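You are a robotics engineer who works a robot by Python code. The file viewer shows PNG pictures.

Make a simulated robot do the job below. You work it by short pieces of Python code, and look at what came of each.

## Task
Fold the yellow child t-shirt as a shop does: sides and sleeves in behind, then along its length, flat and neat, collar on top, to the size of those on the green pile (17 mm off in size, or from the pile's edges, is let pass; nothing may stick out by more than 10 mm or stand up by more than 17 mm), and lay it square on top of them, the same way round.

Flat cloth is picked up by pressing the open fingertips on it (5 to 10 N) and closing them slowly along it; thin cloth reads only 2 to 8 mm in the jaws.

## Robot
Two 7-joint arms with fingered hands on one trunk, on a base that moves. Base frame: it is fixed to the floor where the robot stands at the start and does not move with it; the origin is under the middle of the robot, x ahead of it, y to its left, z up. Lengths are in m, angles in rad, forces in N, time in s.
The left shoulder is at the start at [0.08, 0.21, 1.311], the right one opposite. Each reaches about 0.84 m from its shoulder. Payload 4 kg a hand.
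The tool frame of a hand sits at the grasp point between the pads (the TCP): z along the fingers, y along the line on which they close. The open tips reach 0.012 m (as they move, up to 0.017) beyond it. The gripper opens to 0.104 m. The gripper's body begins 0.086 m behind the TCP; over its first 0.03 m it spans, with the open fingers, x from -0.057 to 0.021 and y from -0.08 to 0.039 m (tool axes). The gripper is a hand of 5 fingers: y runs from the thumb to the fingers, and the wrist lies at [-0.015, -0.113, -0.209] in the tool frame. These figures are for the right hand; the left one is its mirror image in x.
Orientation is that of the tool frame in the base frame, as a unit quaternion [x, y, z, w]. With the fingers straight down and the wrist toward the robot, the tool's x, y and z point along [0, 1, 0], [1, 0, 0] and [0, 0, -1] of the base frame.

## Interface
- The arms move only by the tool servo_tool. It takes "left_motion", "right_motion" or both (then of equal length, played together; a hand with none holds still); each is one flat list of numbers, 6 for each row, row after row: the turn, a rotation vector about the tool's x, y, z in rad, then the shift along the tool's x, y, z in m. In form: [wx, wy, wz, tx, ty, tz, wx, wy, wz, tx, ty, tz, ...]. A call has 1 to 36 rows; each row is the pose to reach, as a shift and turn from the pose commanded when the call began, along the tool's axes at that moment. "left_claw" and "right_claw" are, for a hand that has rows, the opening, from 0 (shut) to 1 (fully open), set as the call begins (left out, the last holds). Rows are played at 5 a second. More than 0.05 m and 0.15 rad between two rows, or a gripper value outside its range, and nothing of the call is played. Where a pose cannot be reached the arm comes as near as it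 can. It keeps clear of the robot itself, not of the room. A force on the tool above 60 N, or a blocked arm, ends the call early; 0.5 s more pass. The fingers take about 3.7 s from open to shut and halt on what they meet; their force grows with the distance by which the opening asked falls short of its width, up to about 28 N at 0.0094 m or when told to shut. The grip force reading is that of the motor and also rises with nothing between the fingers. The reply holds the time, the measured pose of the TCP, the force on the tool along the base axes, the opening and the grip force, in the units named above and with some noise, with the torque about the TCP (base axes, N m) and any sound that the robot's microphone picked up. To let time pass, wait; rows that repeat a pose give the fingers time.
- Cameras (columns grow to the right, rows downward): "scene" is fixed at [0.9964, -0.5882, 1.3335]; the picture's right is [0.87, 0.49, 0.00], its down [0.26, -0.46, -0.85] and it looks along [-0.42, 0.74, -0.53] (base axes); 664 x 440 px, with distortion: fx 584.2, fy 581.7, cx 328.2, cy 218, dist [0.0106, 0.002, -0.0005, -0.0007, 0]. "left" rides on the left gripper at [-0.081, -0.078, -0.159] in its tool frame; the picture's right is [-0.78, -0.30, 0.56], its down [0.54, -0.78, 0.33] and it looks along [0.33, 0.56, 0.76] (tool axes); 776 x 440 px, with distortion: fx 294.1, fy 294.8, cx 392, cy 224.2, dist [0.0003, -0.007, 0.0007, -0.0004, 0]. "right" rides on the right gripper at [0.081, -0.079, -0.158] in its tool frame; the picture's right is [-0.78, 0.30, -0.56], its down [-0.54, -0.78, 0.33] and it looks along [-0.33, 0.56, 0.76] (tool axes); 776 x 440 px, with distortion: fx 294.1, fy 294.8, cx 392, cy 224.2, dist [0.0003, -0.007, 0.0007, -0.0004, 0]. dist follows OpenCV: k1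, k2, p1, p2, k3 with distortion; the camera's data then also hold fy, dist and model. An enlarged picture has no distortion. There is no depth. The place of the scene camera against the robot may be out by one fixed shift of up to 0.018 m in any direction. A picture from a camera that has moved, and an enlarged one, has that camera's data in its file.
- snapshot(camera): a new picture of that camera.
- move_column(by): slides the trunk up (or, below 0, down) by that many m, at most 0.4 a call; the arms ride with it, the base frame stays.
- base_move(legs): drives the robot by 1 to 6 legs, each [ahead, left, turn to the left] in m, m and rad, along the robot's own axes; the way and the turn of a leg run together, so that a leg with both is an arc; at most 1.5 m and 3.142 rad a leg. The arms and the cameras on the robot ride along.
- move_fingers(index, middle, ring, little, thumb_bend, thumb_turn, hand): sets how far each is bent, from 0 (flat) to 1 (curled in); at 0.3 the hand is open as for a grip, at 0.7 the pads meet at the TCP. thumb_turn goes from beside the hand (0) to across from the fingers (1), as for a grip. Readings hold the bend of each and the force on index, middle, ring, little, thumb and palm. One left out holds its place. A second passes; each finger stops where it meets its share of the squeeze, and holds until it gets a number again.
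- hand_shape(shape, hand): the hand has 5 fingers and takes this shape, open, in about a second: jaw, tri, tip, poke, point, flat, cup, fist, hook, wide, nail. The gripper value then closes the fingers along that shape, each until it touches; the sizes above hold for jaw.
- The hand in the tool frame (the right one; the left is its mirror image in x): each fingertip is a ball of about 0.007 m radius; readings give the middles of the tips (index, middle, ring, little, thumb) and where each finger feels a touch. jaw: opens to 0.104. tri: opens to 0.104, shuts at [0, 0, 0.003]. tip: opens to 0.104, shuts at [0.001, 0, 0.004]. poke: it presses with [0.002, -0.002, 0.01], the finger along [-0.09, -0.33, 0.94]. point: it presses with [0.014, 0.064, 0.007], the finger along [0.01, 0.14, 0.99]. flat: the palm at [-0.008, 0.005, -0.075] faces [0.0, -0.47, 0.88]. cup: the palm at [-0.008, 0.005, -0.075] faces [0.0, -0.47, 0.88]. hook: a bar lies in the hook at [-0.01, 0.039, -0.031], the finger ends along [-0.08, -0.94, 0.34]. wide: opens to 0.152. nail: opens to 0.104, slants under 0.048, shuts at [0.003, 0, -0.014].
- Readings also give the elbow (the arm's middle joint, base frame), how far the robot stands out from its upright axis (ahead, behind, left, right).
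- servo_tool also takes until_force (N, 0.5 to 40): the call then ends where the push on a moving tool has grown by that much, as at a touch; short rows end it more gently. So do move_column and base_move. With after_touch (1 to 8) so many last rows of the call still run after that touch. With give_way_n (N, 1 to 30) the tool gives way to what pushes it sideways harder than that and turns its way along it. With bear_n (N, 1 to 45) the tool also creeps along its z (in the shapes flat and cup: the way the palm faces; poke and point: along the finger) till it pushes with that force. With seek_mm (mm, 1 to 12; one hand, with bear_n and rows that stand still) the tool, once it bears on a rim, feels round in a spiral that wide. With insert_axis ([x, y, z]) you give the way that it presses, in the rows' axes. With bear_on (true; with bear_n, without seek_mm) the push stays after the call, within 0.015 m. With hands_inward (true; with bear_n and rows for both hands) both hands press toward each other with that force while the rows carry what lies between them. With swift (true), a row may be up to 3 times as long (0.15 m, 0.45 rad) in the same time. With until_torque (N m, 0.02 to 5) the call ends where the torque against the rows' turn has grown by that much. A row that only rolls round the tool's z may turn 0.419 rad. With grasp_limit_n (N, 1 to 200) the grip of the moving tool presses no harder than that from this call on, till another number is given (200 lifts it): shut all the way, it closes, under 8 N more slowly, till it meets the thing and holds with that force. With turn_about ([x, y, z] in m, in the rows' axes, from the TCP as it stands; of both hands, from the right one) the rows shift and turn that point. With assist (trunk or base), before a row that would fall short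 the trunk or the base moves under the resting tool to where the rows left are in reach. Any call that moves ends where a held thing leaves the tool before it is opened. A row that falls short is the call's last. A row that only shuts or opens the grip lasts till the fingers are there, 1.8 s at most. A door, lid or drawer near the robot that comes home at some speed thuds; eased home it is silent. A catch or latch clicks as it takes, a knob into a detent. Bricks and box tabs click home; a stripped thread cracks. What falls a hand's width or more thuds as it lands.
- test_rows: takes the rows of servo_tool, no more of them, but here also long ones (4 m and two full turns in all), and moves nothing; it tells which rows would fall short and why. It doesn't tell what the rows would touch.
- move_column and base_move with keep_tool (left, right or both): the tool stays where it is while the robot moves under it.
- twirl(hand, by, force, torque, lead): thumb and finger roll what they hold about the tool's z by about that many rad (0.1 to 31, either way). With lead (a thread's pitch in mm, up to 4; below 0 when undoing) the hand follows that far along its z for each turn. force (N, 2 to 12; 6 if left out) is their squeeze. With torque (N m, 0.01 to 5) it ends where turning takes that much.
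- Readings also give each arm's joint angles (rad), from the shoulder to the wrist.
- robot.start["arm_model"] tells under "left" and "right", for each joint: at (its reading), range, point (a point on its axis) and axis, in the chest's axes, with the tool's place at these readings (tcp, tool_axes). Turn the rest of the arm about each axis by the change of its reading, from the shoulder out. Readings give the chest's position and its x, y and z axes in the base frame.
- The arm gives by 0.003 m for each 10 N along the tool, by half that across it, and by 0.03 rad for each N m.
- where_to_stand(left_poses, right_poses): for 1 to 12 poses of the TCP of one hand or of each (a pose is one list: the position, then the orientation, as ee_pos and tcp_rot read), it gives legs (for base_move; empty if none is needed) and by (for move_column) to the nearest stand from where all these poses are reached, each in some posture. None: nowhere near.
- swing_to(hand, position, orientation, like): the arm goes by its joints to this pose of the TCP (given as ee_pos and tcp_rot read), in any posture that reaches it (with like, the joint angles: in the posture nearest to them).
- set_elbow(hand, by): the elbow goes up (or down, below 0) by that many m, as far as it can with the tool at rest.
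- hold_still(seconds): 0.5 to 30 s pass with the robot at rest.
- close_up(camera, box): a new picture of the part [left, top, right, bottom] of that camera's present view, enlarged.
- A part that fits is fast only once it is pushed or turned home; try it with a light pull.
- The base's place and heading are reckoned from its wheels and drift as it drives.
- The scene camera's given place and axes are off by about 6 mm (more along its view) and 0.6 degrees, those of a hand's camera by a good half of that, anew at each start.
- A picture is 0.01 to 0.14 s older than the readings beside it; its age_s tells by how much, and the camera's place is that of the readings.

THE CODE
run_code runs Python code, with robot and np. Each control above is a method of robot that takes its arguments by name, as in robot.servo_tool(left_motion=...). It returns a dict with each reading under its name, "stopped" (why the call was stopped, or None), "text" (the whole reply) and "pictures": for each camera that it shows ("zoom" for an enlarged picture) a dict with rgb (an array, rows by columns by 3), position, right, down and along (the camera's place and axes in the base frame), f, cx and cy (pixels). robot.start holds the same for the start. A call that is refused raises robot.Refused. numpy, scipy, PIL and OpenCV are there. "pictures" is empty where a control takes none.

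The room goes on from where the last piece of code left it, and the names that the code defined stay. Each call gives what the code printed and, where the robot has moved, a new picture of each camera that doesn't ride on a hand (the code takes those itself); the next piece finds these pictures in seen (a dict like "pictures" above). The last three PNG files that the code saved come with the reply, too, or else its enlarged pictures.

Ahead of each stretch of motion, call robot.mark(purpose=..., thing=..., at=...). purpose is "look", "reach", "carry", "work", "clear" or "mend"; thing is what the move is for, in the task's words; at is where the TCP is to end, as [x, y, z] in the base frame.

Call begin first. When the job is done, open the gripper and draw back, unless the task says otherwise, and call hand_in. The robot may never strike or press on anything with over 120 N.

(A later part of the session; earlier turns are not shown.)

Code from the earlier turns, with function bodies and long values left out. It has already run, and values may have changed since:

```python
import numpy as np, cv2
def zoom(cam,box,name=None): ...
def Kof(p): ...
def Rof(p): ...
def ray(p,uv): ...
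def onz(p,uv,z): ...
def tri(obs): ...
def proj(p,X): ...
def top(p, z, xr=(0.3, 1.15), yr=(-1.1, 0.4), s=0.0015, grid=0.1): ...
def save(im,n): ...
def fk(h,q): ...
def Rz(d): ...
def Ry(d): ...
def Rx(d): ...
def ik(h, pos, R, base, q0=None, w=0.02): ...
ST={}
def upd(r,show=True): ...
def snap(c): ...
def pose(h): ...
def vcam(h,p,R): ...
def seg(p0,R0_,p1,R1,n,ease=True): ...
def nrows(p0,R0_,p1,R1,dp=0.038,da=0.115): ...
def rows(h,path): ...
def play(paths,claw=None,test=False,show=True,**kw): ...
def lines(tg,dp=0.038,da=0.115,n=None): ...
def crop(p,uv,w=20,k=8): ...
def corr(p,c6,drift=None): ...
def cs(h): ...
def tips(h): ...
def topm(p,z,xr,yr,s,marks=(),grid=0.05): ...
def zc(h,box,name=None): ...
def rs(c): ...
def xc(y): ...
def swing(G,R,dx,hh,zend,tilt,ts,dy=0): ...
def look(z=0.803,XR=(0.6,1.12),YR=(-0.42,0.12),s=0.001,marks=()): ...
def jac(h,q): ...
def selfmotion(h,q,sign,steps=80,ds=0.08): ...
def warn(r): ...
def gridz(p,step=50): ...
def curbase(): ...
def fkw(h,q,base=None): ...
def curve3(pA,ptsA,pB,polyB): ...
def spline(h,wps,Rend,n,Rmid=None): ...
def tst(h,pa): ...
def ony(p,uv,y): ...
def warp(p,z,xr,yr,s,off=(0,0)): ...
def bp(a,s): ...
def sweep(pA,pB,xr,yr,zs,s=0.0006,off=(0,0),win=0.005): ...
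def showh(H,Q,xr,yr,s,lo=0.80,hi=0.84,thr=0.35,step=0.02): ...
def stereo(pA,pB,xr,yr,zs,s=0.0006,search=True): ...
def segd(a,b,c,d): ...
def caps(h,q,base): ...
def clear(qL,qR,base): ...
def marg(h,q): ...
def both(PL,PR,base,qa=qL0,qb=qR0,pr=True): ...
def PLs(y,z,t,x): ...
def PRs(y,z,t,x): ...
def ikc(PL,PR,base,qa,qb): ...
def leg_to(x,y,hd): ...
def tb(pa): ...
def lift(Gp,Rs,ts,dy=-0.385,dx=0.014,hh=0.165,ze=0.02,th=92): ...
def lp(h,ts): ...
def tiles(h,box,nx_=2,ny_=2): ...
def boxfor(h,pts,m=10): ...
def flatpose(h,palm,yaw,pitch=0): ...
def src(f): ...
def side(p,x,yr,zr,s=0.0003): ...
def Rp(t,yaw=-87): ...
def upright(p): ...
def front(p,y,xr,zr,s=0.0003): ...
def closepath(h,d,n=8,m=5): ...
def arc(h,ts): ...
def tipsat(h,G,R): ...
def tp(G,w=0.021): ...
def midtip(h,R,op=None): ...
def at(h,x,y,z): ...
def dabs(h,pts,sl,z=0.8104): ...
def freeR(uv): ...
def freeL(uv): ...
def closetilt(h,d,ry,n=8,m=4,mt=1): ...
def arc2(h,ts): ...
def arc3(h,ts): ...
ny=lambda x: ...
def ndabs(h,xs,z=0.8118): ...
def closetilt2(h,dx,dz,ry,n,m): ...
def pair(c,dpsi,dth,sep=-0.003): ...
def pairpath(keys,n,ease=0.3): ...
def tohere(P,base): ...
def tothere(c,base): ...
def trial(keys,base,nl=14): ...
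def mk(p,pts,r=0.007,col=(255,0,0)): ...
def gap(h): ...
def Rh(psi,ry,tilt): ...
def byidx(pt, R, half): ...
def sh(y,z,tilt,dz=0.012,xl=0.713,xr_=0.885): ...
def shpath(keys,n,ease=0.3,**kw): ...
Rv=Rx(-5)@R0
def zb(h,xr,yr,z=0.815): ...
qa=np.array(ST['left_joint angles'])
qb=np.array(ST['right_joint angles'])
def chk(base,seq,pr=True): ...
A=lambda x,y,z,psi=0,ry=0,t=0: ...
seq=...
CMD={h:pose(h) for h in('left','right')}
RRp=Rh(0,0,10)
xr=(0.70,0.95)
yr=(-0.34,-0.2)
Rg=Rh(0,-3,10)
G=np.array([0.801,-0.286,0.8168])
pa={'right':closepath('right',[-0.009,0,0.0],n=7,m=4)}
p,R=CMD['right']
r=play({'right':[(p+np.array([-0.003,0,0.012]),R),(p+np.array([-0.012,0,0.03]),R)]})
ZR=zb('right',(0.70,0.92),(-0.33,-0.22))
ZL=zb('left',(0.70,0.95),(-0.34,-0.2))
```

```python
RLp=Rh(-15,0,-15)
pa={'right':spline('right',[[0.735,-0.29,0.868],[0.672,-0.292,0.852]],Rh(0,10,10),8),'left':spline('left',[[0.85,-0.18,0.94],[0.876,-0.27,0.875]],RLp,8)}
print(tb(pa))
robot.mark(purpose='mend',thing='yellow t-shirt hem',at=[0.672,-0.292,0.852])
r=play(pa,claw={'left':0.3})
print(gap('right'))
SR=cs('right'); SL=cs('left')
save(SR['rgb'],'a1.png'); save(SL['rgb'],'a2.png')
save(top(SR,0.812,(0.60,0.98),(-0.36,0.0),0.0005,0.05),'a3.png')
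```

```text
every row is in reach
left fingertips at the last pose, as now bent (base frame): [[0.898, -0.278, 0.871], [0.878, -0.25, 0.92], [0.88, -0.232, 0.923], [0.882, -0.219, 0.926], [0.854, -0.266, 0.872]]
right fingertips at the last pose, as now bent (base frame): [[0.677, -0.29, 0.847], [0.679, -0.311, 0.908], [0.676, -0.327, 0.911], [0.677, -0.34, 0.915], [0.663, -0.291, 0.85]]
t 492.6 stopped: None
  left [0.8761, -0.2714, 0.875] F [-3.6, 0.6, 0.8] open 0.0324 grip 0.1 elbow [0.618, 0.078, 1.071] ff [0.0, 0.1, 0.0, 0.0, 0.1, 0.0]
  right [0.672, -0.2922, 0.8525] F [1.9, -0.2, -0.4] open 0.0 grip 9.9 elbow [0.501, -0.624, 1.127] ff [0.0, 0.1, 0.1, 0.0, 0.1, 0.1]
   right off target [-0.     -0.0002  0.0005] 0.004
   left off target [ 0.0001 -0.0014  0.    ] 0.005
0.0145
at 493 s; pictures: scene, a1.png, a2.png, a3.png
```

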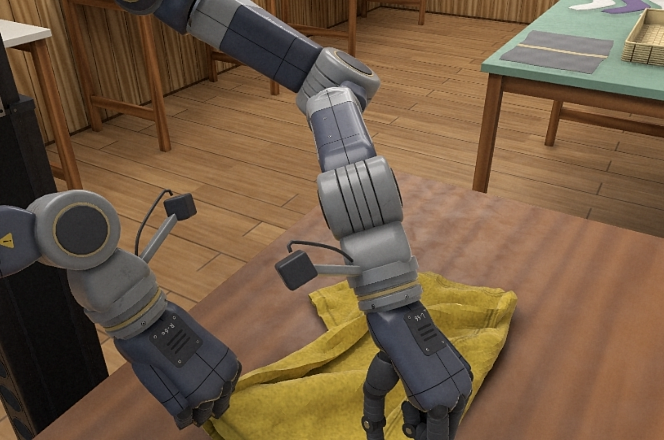

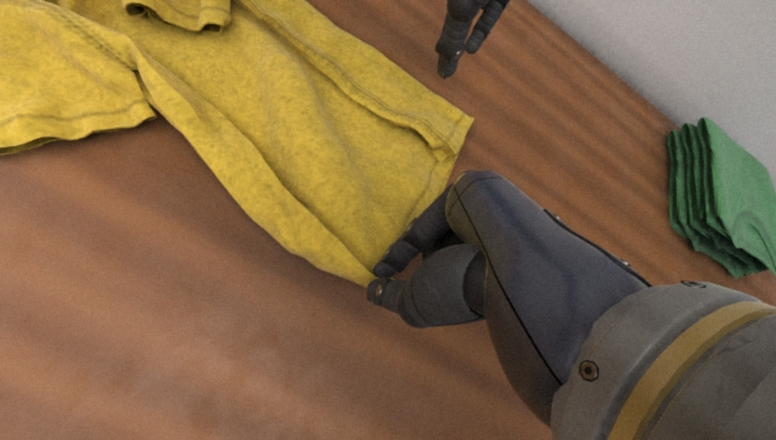

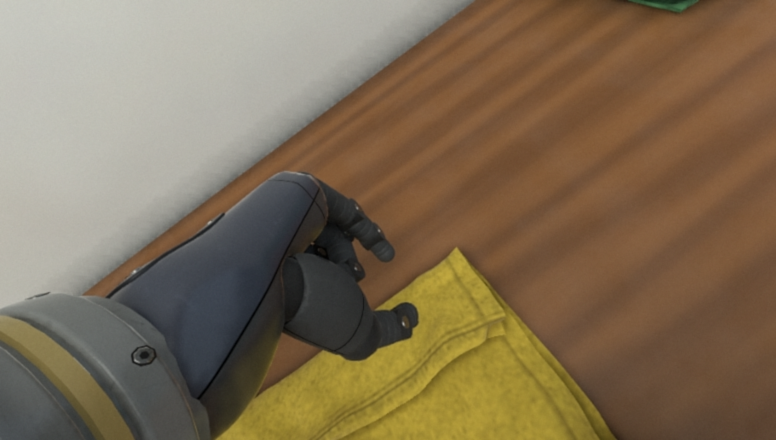

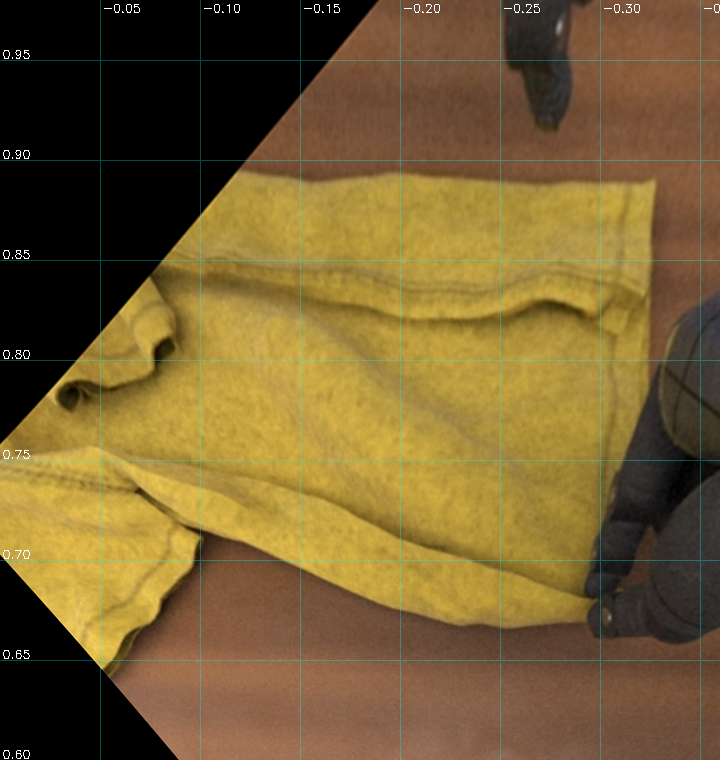

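```python
Z=zc('right',[130,60,450,340]); save(Z['rgb'],'a1.png')
ZS=zc('scene',[170,300,400,440]); save(ZS['rgb'],'a2.png')
Z2=zc('left',[420,230,660,440]); save(Z2['rgb'],'a3.png')
```

```text
at 493 s; pictures: a1.png, a2.png, a3.png
```

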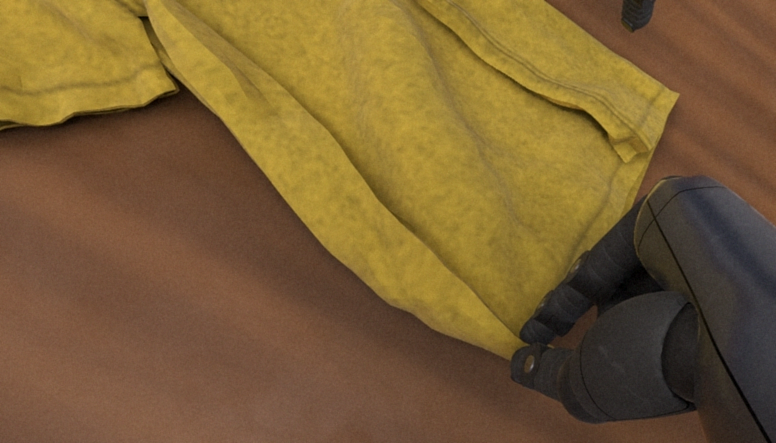

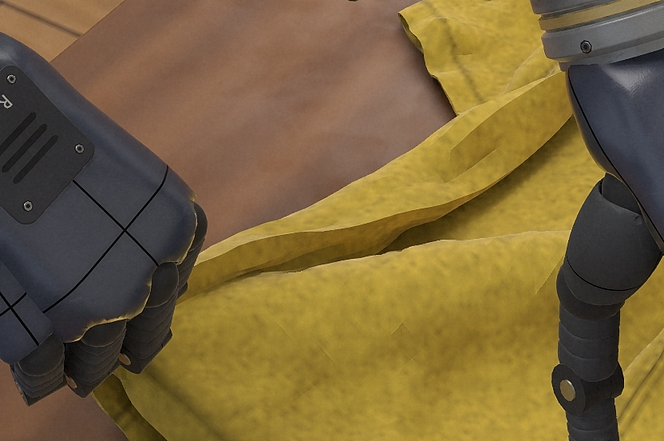

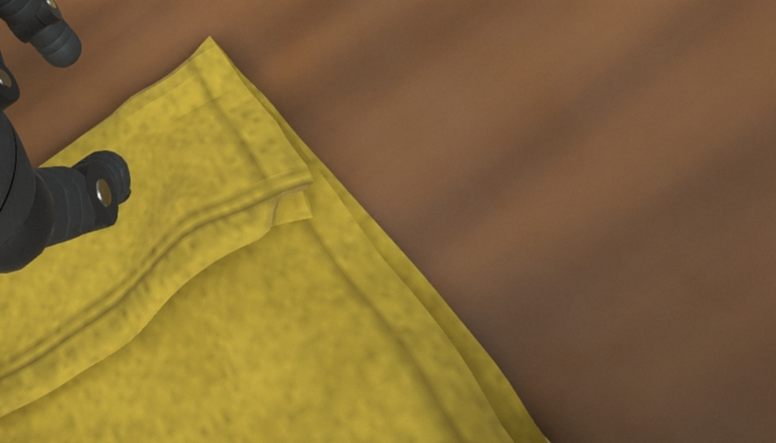

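```python
p,R=CMD['right']; R2=Rh(0,0,10)
pa={'right':spline('right',[[0.668,-0.292,0.835],[0.678,-0.293,0.821]],R2,4)}
r=play(pa,show=False)
p,R=CMD['right']
robot.mark(purpose='reach',thing='yellow t-shirt near sleeve and hem',at=[0.66,-0.30,0.90])
rr=[(p,R),(p+np.array([0,-0.002,0.002]),R),(p+np.array([0,-0.008,0.012]),R),(p+np.array([-0.002,-0.012,0.035]),R),(p+np.array([-0.004,-0.012,0.06]),R)]+[(p+np.array([-0.005,-0.012,0.08]),R)]*5
pa={'right':rr,'left':spline('left',[[0.80,-0.18,0.96],[0.68,-0.05,1.0]],Rv,10)}
print(tb(pa))
r=play(pa,claw={'right':0.35})
SR=cs('right'); SL=cs('left'); ZS=zc('scene',[200,240,540,440])
xr=(0.58,0.98); yr=(-0.38,0.12)
save(top(SL,0.81,xr,yr,0.0006,0.05),'a1.png'); save(top(SR,0.81,xr,yr,0.0006,0.05),'a2.png'); save(top(ZS,0.81,xr,yr,0.0006,0.05),'a3.png')
```

```text
every row is in reach
left fingertips at the last pose, as now bent (base frame): [[0.704, -0.049, 0.996], [0.677, -0.037, 1.047], [0.674, -0.019, 1.054], [0.673, -0.007, 1.059], [0.658, -0.049, 0.997]]
right fingertips at the last pose, as now bent (base frame): [[0.679, -0.302, 0.896], [0.671, -0.323, 0.957], [0.669, -0.34, 0.962], [0.668, -0.353, 0.964], [0.665, -0.303, 0.897]]
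t 497.3 stopped: None
  left [0.6807, -0.049, 1.0006] F [-2.0, -1.4, 1.1] open 0.0324 grip 0.0 elbow [0.509, 0.258, 1.095] ff [0.0, 0.0, 0.1, 0.1, 0.0, 0.1]
  right [0.6724, -0.3039, 0.9006] F [-0.1, 0.1, -1.8] open 0.0355 grip 0.1 elbow [0.481, -0.643, 1.144] ff [0.0, 0.0, 0.0, 0.0, 0.0, 0.0]
   right off target [-0.0007  0.0003 -0.0004] 0.007
   left off target [0.0007 0.001  0.0006] 0.002
at 497 s; pictures: scene, a1.png, a2.png, a3.png
```

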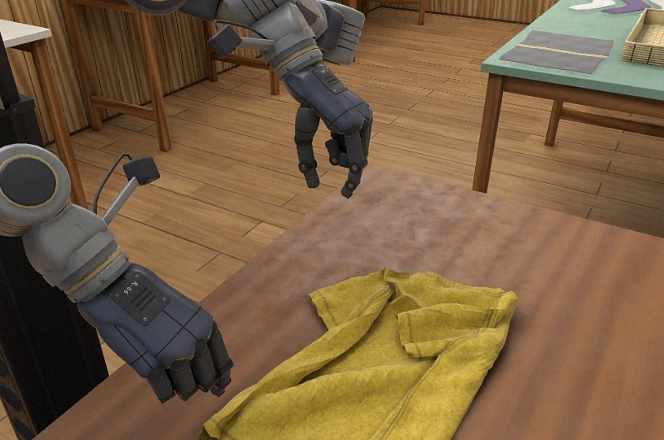

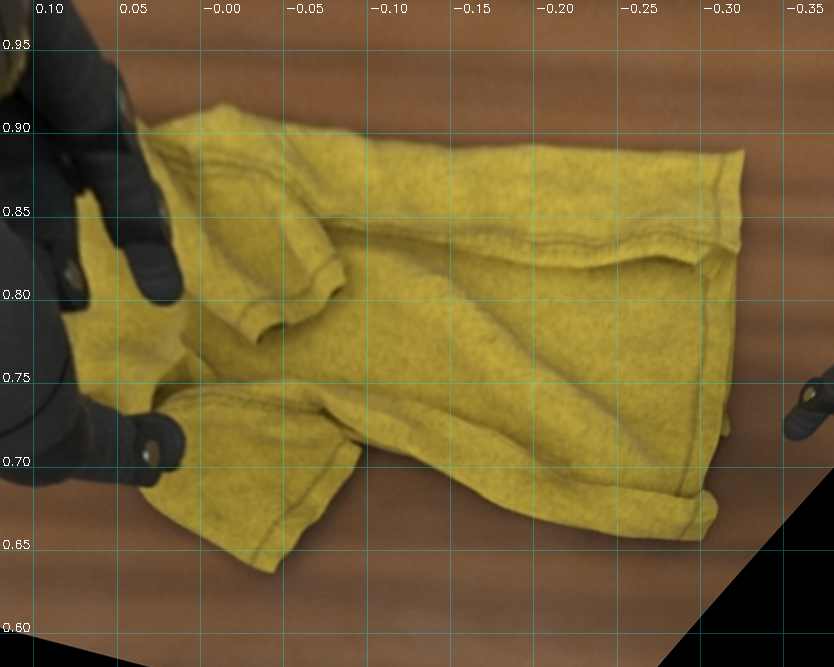

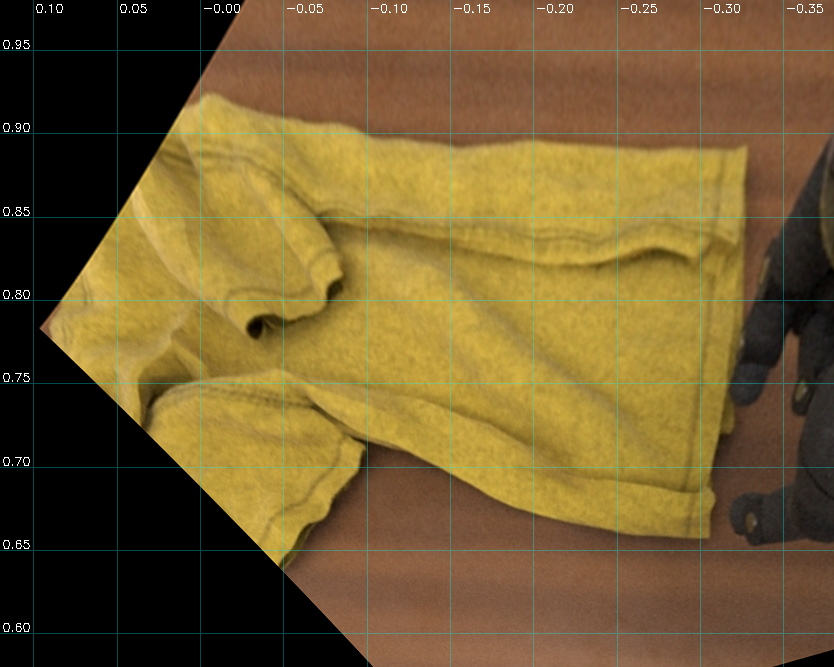

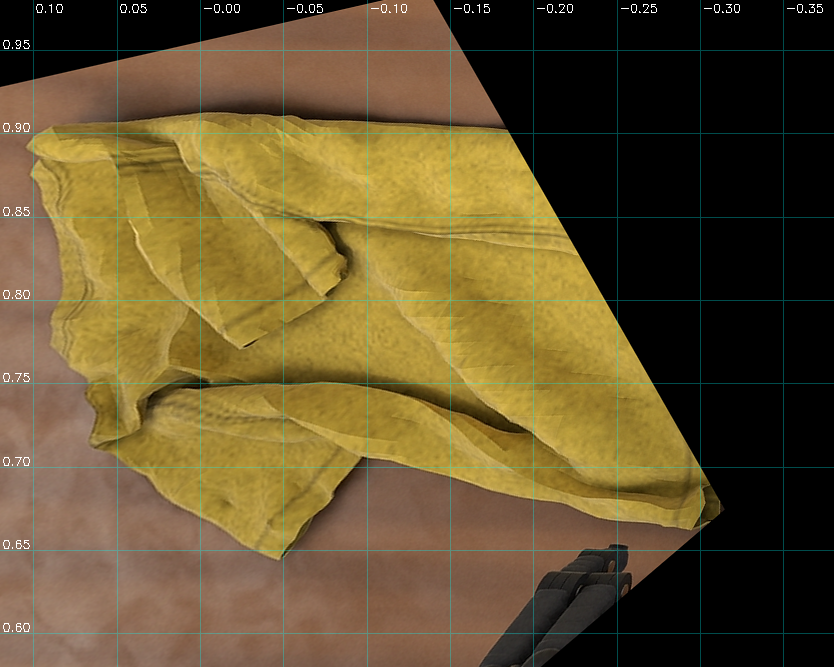

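```python
IL=np.array([0.678,-0.043,0.8096]); IR=np.array([0.692,-0.286,0.8104])
RaL=Rh(45,-1,0); RaR=Rh(-3,-1,5)
GL=byidx(IL,RaL,0.0245); GR=byidx(IR,RaR,0.025)
pa={'left':spline('left',[[0.665,-0.055,0.93],GL+np.array([0,0,0.04])],RaL,8),'right':lines({'right':(GR+np.array([0,0,0.04]),RaR)},n=8)['right']}
print(tb(pa))
r=play(pa,claw={'left':0.33})
ZL=zb('left',(0.62,0.76),(-0.11,0.0)); ZR=zb('right',(0.63,0.76),(-0.33,-0.22))
save(mk(ZL,tipsat('left',GL,RaL)),'a1.png'); save(mk(ZR,tipsat('right',GR,RaR)),'a2.png')
```

```text
every row is in reach
left fingertips at the last pose, as now bent (base frame): [[0.677, -0.044, 0.849], [0.652, -0.058, 0.901], [0.637, -0.048, 0.909], [0.628, -0.041, 0.915], [0.644, -0.077, 0.85]]
right fingertips at the last pose, as now bent (base frame): [[0.692, -0.286, 0.851], [0.662, -0.298, 0.901], [0.658, -0.314, 0.907], [0.656, -0.326, 0.913], [0.641, -0.284, 0.851]]
t 499.3 stopped: None
  left [0.6606, -0.0604, 0.8531] F [-2.0, 0.5, 2.1] open 0.0347 grip 0.0 elbow [0.559, 0.167, 1.04] ff [0.0, 0.1, 0.1, 0.1, 0.0, 0.0]
  right [0.6671, -0.2845, 0.8549] F [0.6, 0.0, 0.7] open 0.0355 grip 0.1 elbow [0.509, -0.607, 1.105] ff [0.1, 0.0, 0.0, 0.1, 0.1, 0.0]
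   left off target [-0.     -0.     -0.0001] 0.004
   right off target [0.0001 0.0005 0.001 ] 0.006
at 499 s; pictures: scene, a1.png, a2.png
```

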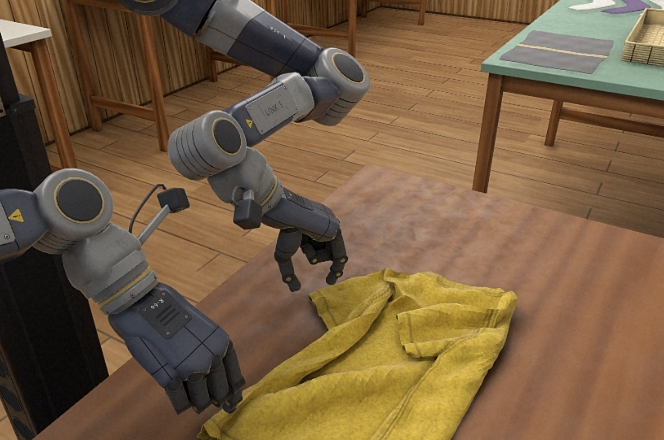

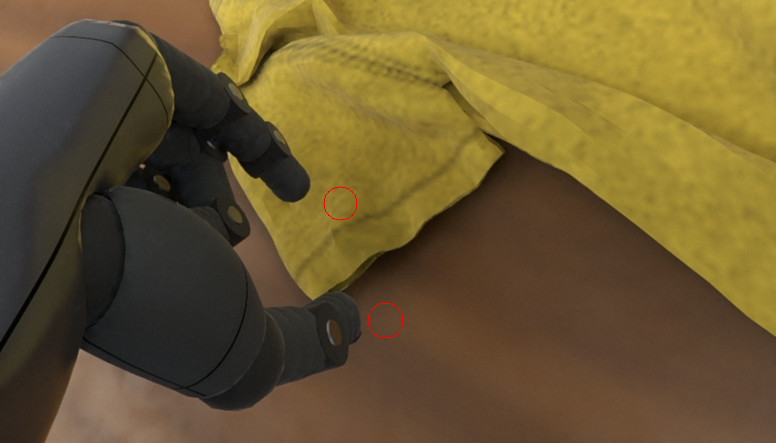

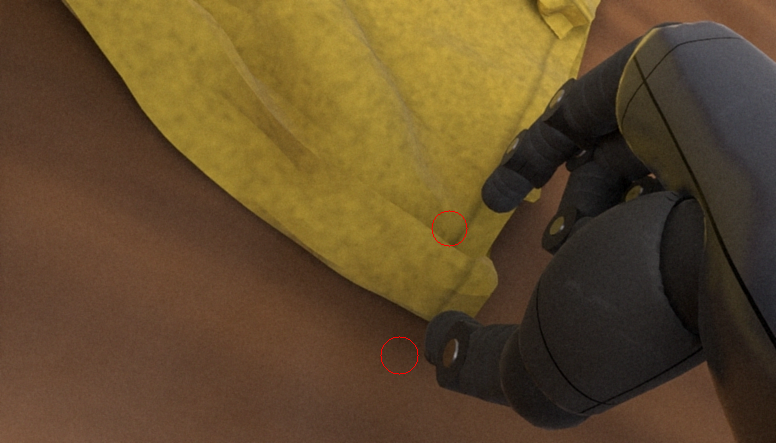

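```python
IR=np.array([0.692,-0.282,0.8100]); GR=byidx(IR,RaR,0.025)
IL=np.array([0.679,-0.042,0.8094]); GL=byidx(IL,RaL,0.0245)
robot.mark(purpose='reach',thing='yellow t-shirt near sleeve and hem',at=[float(v) for v in GR])
r=play(lines({'left':(GL,RaL),'right':(GR,RaR)},n=4))
print(np.round(tips('left')[[0,4]],4),np.round(tips('right')[[0,4]],4))
def closeidx(h,psi,tilt,ry=-7,back=0.002,dz=-0.0006,n=8,m=4,half=0.0075,sg=1):
    # close with one tip (index: sg=1, thumb: sg=-1) staying where it is
    p,R=CMD[h]; I=tips(h)[0 if sg>0 else 4]; Rb=Rh(psi,ry,tilt); d=Rz(psi)@np.array([1,0,0])
    Gb=byidx(I-sg*d*back,Rb,sg*half); s=seg(p,R,Gb,Rb,m); s=[(np.r_[q[:2],p[2]+dz],Q) for q,Q in s]
    return s+[s[-1]]*(n-m)
pa={'left':closeidx('left',45,0,dz=-0.001),'right':closeidx('right',-3,5,dz=-0.001)}
r=play(pa,claw={'left':0.008,'right':0.008},grasp_limit_n=10)
print(gap('left'),gap('right'))
save(zc('left',[340,190,480,340])['rgb'],'a1.png'); save(zc('right',[300,190,440,340])['rgb'],'a2.png')
```

```text
t 500.5 stopped: None
  left [0.6611, -0.0597, 0.8132] F [-0.7, 0.4, 4.2] open 0.0347 grip 0.1 elbow [0.548, 0.169, 1.028] ff [0.0, 0.0, 0.1, 0.0, 0.0, 0.0]
  right [0.667, -0.2811, 0.8133] F [1.2, 1.3, 2.9] open 0.0355 grip 0.1 elbow [0.508, -0.599, 1.085] ff [0.0, 0.0, 0.1, 0.0, 0.1, 0.0]
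   left off target [-0.0005 -0.0003  0.0002] 0.009
   right off target [ 0.     -0.0001 -0.0002] 0.004
[[ 0.6788 -0.0422  0.8095]
 [ 0.6441 -0.0767  0.8101]] [[ 0.6913 -0.2821  0.8103]
 [ 0.6412 -0.2799  0.8099]]
t 502.6 stopped: None
  left [0.6705, -0.0502, 0.8147] F [-2.7, -0.4, 8.8] open 0.0 grip 7.8 elbow [0.556, 0.164, 1.033] ff [0.0, 0.0, 0.0, 0.0, 6.5, 0.0]
  right [0.6805, -0.2821, 0.8141] F [-3.2, 0.4, 4.2] open 0.0 grip 10.2 elbow [0.503, -0.597, 1.077] ff [0.1, 0.0, 0.0, 0.0, 3.8, 0.0]
   left off target [-0.0013 -0.001   0.0025] 0.01
   right off target [-0.0009 -0.0002  0.0018] 0.004
0.0144 0.0149
at 503 s; pictures: scene, a1.png, a2.png
```

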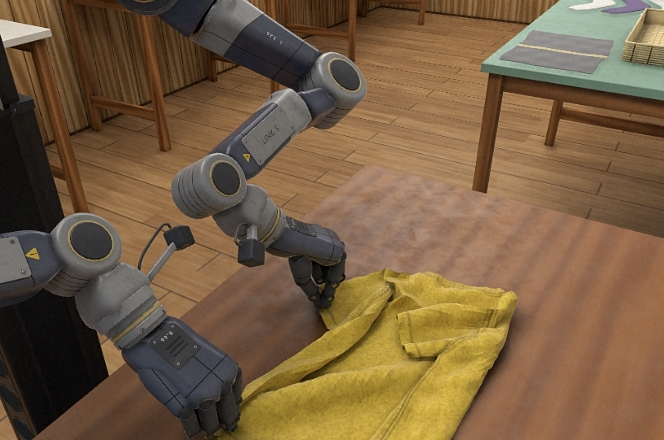

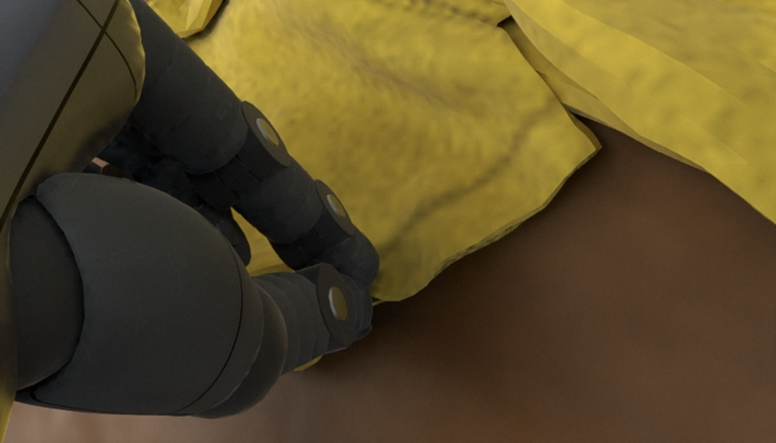

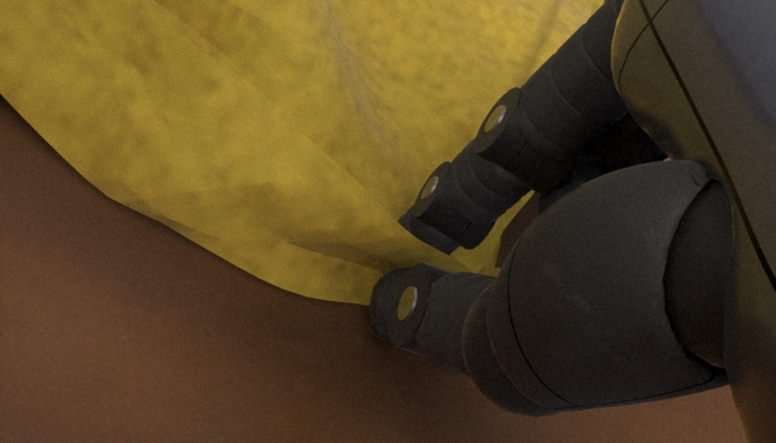

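```python
pa={'left':spline('left',[[0.668,-0.047,0.85],[0.685,-0.04,0.888],[0.72,-0.036,0.908]],Rh(15,0,0),7),
    'right':spline('right',[[0.677,-0.283,0.85],[0.686,-0.284,0.892],[0.708,-0.286,0.918]],Rh(-3,0,5),7)}
robot.mark(purpose='work',thing='yellow t-shirt near side',at=[0.81,-0.288,0.825])
r=play(pa)
print(gap('left'),gap('right'))
save(cs('left')['rgb'],'a1.png'); save(cs('right')['rgb'],'a2.png'); ZS=zc('scene',[200,220,540,440]); save(ZS['rgb'],'a3.png')
```

```text
t 506.0 stopped: None
  left [0.7214, -0.0353, 0.9048] F [-1.9, 0.6, 1.5] open 0.0 grip 3.1 elbow [0.547, 0.244, 1.128] ff [0.0, 0.1, 0.0, 0.0, 0.0, 0.0]
  right [0.7093, -0.2865, 0.9157] F [-0.5, -0.4, -1.3] open 0.0 grip 9.8 elbow [0.527, -0.606, 1.141] ff [0.0, 0.0, 0.0, 0.0, 0.0, 0.0]
   left off target [ 0.0014  0.0007 -0.0032] 0.005
   right off target [ 0.0013 -0.0005 -0.0023] 0.006
0.0109 0.0142
at 506 s; pictures: scene, a1.png, a2.png, a3.png
```

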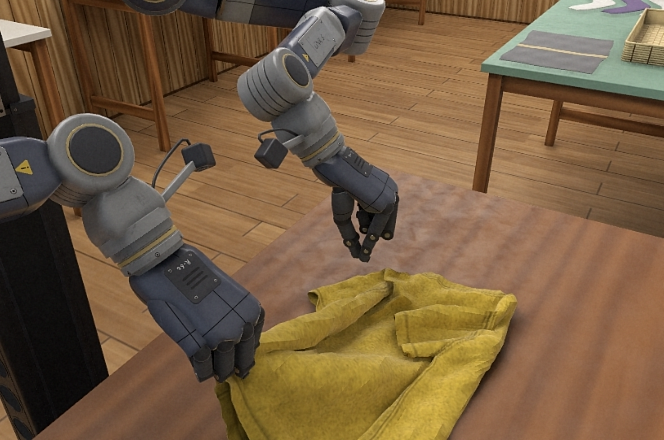

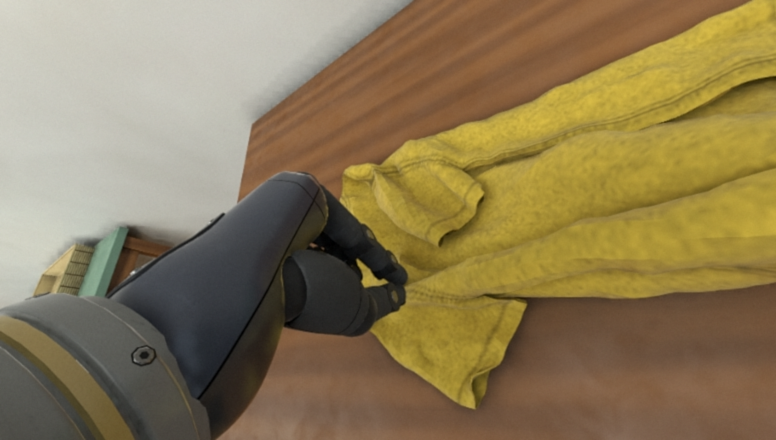

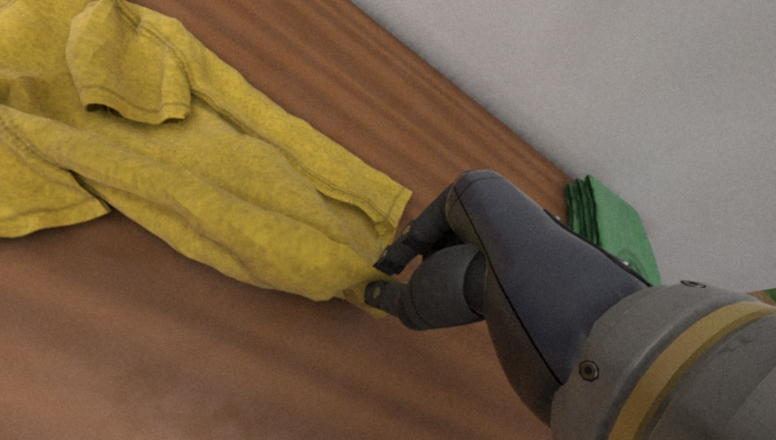

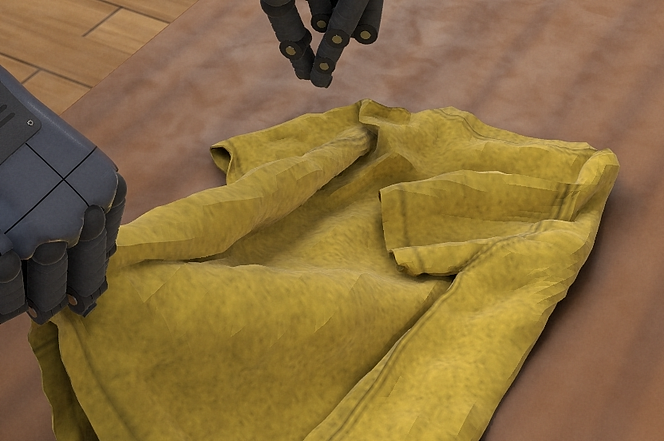

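```python
print(ST['left_fingertips'],ST['left_bend']); print(ST['right_fingertips'],ST['right_bend'])
ZL=zb('left',(0.62,0.78),(-0.12,0.04)); save(ZL['rgb'],'a1.png')
save(zc('left',[350,240,440,330])['rgb'],'a2.png')
xr=(0.60,0.80); yr=(-0.14,0.10)
save(np.hstack([top(ZL,0.81,xr,yr,0.0005,0.02),top(ZS,0.81,xr,yr,0.0005,0.02)]),'a3.png')
```

```text
[[-0.0024, 0.0027, 0.004], [0.009, -0.0041, -0.0525], [0.0253, -0.0073, -0.0601], [0.037, -0.0069, -0.0659], [0.0031, -0.0067, 0.0029]] [0.7, 0.96, 0.98, 0.99, 0.7, 1.0]
[[0.0025, 0.0043, 0.0041], [-0.0093, -0.002, -0.0592], [-0.0248, -0.0045, -0.0658], [-0.0368, -0.0057, -0.0713], [0.0003, -0.0097, 0.0044]] [0.69, 1.0, 1.0, 1.0, 0.7, 1.0]
at 506 s; pictures: a1.png, a2.png, a3.png
```

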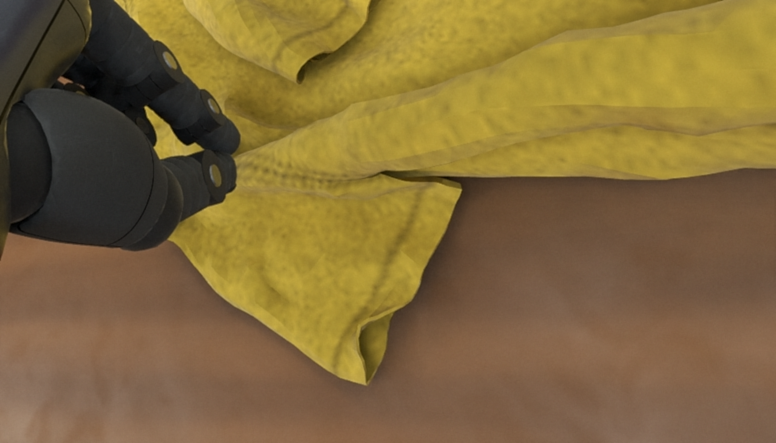

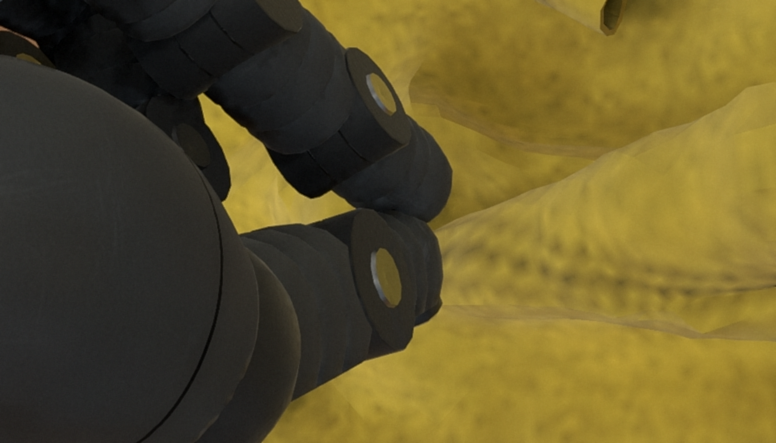

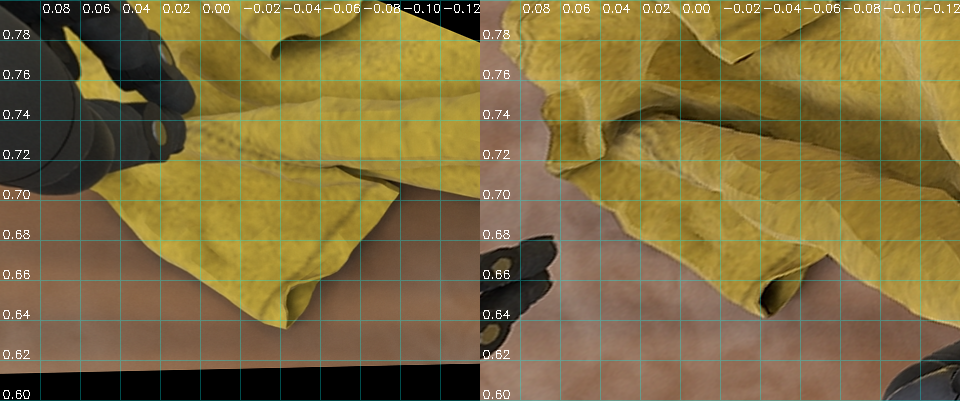

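```python
robot.mark(purpose='mend',thing='yellow t-shirt near sleeve',at=[0.665,-0.055,0.814])
r=upd(robot.hand_shape(shape='tri',hand='left')); CMD['left']=pose('left')
print(ST['left_fingertips'],ST['left_opening'])
RaL=Rh(48,-1,0)
IL=np.array([0.682,-0.037,0.8094]); GL=byidx(IL,RaL,0.026)
pa={'left':spline('left',[[0.685,-0.048,0.885],GL+np.array([0,0,0.03])],RaL,8)}
r=play(pa,claw={'left':0.36})
print(ST['left_fingertips'],ST['left_opening'])
ZL=zb('left',(0.62,0.76),(-0.11,0.0))
T=GL+np.array(ST['left_fingertips'])@RaL.T; print(np.round(T,4))
save(mk(ZL,T[[0,1,4]]),'a1.png')
```

```text
t 507.2 stopped: None
  left [0.7214, -0.0354, 0.9047] F [-1.9, 0.7, 1.6] open 0.0979 grip 0.0 elbow [0.547, 0.244, 1.128] ff [0.1, 0.0, 0.1, 0.1, 0.1, 0.1]
  right [0.7093, -0.2865, 0.9157] F [-0.6, -0.5, -1.2] open 0.0 grip 10.3 elbow [0.527, -0.606, 1.141] ff [0.0, 0.0, 0.0, 0.1, 0.0, 0.1]
[[-0.0102, 0.0557, 0.0047], [0.0089, 0.0566, 0.0041], [0.0252, -0.0067, -0.0548], [0.0371, -0.0081, -0.0627], [-0.0002, -0.0588, 0.0007]] 0.0979
t 510.1 stopped: None
  left [0.6656, -0.0566, 0.8439] F [-1.6, 1.0, 1.4] open 0.0378 grip 0.0 elbow [0.561, 0.166, 1.041] ff [0.0, 0.1, 0.1, 0.1, 0.0, 0.0]
  right [0.7093, -0.2868, 0.9156] F [-0.5, -0.5, -1.2] open 0.0 grip 10.1 elbow [0.527, -0.606, 1.141] ff [0.0, 0.0, 0.0, 0.0, 0.1, 0.0]
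   left off target [ 0.001  -0.0002  0.001 ] 0.007
[[-0.0085, 0.0254, 0.0047], [0.0082, 0.0255, 0.0038], [0.0252, -0.0067, -0.0548], [0.0361, -0.0079, -0.0624], [-0.0002, -0.0269, 0.0033]] 0.0378
[[ 0.6879 -0.0431  0.8087]
 [ 0.6756 -0.0319  0.8096]
 [ 0.6407 -0.0452  0.8676]
 [ 0.6317 -0.0389  0.8752]
 [ 0.6467 -0.0764  0.8092]]
at 510 s; pictures: scene, a1.png
```

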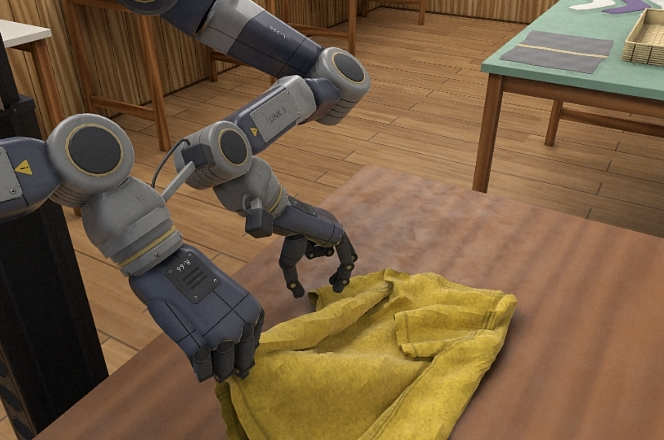

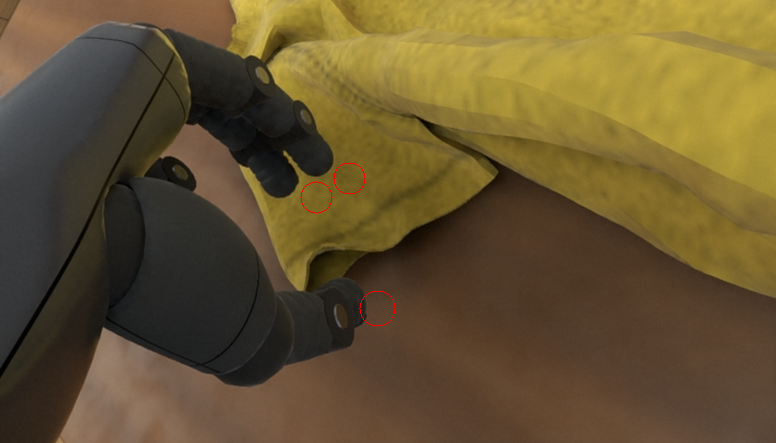

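```python
r=play(lines({'left':(GL,RaL)},n=3))
def closetri(h,psi,tilt,ry=-5,back=0.003,dz=-0.0008,n=8,m=4,half=0.007,sg=1):
    p,R=CMD[h]; T=tips(h); I=(T[0]+T[1])/2 if sg>0 else T[4]; Rb=Rh(psi,ry,tilt); d=Rz(psi)@np.array([1,0,0])
    Gb=byidx(I-sg*d*back,Rb,sg*half); s=seg(p,R,Gb,Rb,m); s=[(np.r_[q[:2],p[2]+dz],Q) for q,Q in s]
    return s+[s[-1]]*(n-m)
r=play({'left':closetri('left',48,0)},claw={'left':0.0},grasp_limit_n=12)
print(ST['left_fingertips'],ST['left_opening'],ST['left_bend'])
p,R=CMD['left']
r=play({'left':[(p+np.array([0,0,0.012]),R),(p+np.array([0,0.002,0.032]),R)]})
print(ST['left_fingertips'],ST['left_opening'])
save(zc('left',[330,170,500,350])['rgb'],'a1.png')
```

```text
t 511.1 stopped: None
  left [0.6642, -0.056, 0.8132] F [-0.6, 0.2, 3.8] open 0.0378 grip 0.0 elbow [0.555, 0.167, 1.034] ff [0.0, 0.1, 0.1, 0.0, 0.1, 0.0]
  right [0.7092, -0.2868, 0.9157] F [-0.5, -0.4, -1.3] open 0.0 grip 10.1 elbow [0.527, -0.606, 1.141] ff [0.0, 0.0, 0.0, 0.0, 0.0, 0.1]
   left off target [-0.0004  0.0004  0.0003] 0.003
t 513.2 stopped: None
  left [0.6743, -0.0458, 0.8147] F [-3.9, -2.4, 7.9] open 0.0 grip 11.9 elbow [0.559, 0.167, 1.038] ff [0.0, 0.0, 0.0, 0.0, 5.4, 0.0]
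  right [0.7091, -0.2871, 0.9157] F [-0.5, -0.4, -1.2] open 0.0 grip 10.3 elbow [0.527, -0.606, 1.141] ff [0.0, 0.0, 0.0, 0.1, 0.0, 0.1]
   left off target [-0.0002 -0.001   0.0023] 0.005
[[-0.0107, 0.0002, 0.0028], [0.0088, 0.0036, 0.0058], [0.0252, -0.0067, -0.0548], [0.0361, -0.0079, -0.0624], [0.0005, -0.0101, 0.0045]] 0.0 [0.7, 0.71, 0.95, 0.96, 0.7, 1.0]
t 514.4 stopped: None
  left [0.6747, -0.0427, 0.8439] F [-1.1, -0.4, 0.2] open 0.0 grip 12.5 elbow [0.565, 0.17, 1.049] ff [0.1, 0.0, 0.1, 0.0, 0.0, 0.0]
  right [0.7092, -0.2868, 0.9157] F [0.2, -0.4, -1.4] open 0.0 grip 10.1 elbow [0.527, -0.606, 1.141] ff [0.0, 0.0, 0.1, 0.0, 0.1, 0.0]
   left off target [ 0.0004  0.0011 -0.0028] 0.003
[[-0.008, 0.0, 0.0031], [0.0096, 0.0014, 0.0036], [0.0247, -0.0054, -0.0655], [0.0374, -0.0061, -0.069], [0.0012, -0.0068, 0.004]] 0.0
at 515 s; pictures: scene, a1.png
```

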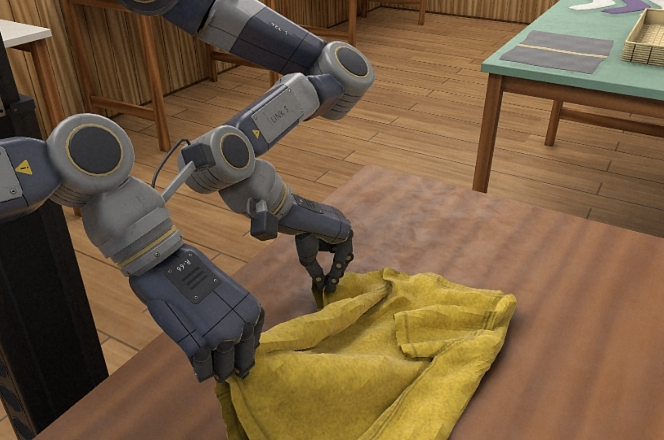

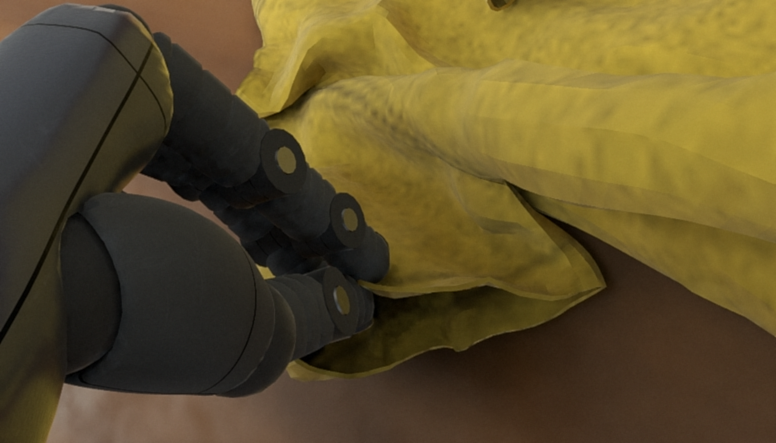

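```python
robot.mark(purpose='work',thing='yellow t-shirt near side',at=[0.805,-0.288,0.835])
pl=spline('left',[[0.688,-0.038,0.885],[0.725,-0.034,0.912],[0.785,-0.033,0.893],[0.835,-0.035,0.852]],Rh(-15,20,0),14,Rmid=Rh(15,5,0))
pR=CMD['right']
pr=[pR]*4+spline('right',[[0.745,-0.288,0.908],[0.78,-0.29,0.878],[0.797,-0.292,0.842]],Rh(-3,22,5),10)
pa={'left':pl,'right':pr}; print(tb(pa))
r=play(pa)
print(ST['left_fingertips'],gap('right'))
SL=cs('left'); SR=cs('right'); ZS=zc('scene',[200,220,540,440])
save(SL['rgb'],'a1.png'); save(SR['rgb'],'a2.png')
xr=(0.62,0.96); yr=(-0.36,0.12)
save(np.vstack([top(SL,0.81,xr,yr,0.0007,0.05),top(SR,0.81,xr,yr,0.0007,0.05)]),'a3.png')
```

```text
every row is in reach
left fingertips at the last pose, as now bent (base frame): [[0.831, -0.043, 0.849], [0.837, -0.025, 0.847], [0.859, -0.015, 0.915], [0.861, -0.003, 0.92], [0.827, -0.031, 0.85]]
right fingertips at the last pose, as now bent (base frame): [[0.799, -0.289, 0.837], [0.816, -0.307, 0.896], [0.815, -0.324, 0.902], [0.814, -0.336, 0.906], [0.786, -0.29, 0.842]]
t 518.0 stopped: None
  left [0.8341, -0.0343, 0.8521] F [-2.4, 0.1, 0.0] open 0.0 grip 12.0 elbow [0.587, 0.2, 1.1259] ff [0.1, 0.0, 0.0, 0.1, 0.1, 0.1]
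  right [0.7955, -0.292, 0.8412] F [0.0, 1.9, 0.6] open 0.0 grip 10.1 elbow [0.5701, -0.549, 1.126] ff [0.1, 0.0, 0.0, 0.0, 0.1, 0.0]
   left off target [-0.0009  0.0007  0.0001] 0.007
   right off target [-0.0015  0.     -0.0008] 0.005
[[-0.0095, -0.0013, 0.0027], [0.0097, 0.0025, 0.0048], [0.0251, -0.0042, -0.0655], [0.0374, -0.0061, -0.069], [0.001, -0.0057, 0.0032]] 0.0142
at 518 s; pictures: scene, a1.png, a2.png, a3.png
```

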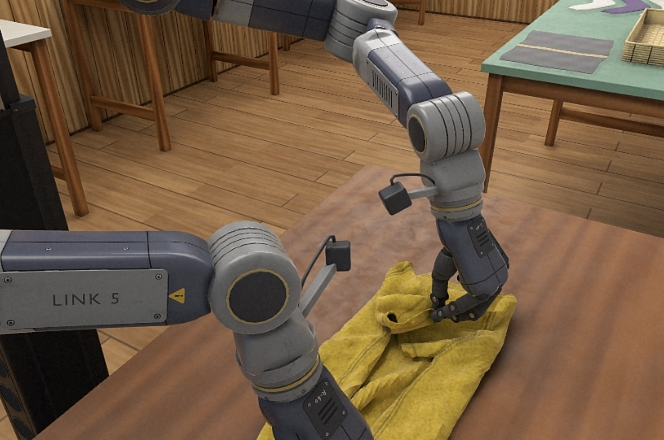

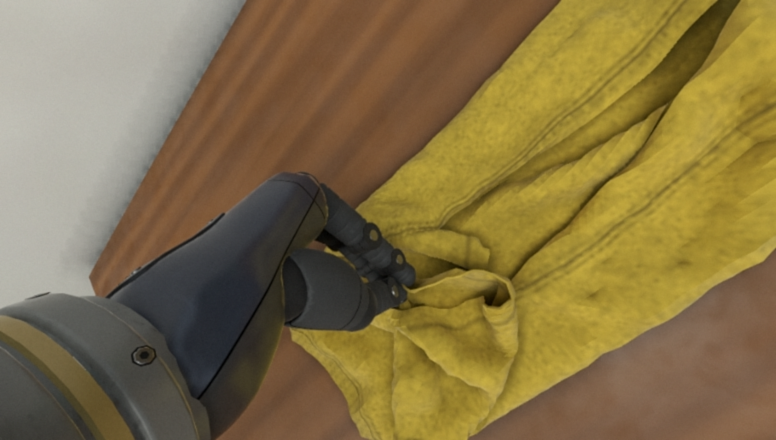

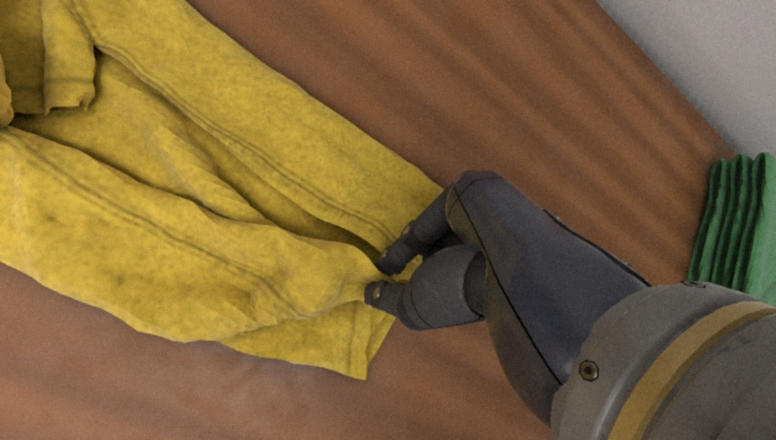

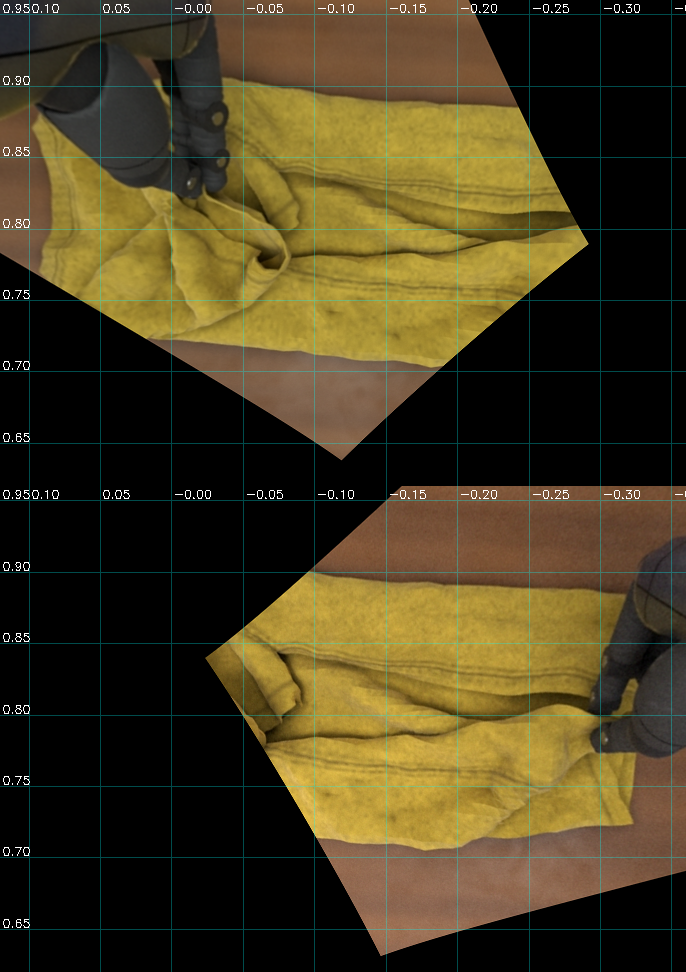

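```python
ZL=zc('left',[280,200,560,440]); save(ZL['rgb'],'a1.png')
ZR=zc('right',[100,130,460,400]); save(ZR['rgb'],'a2.png')
ZS=zc('scene',[300,240,540,420]); save(ZS['rgb'],'a3.png')
```

```text
at 518 s; pictures: a1.png, a2.png, a3.png
```

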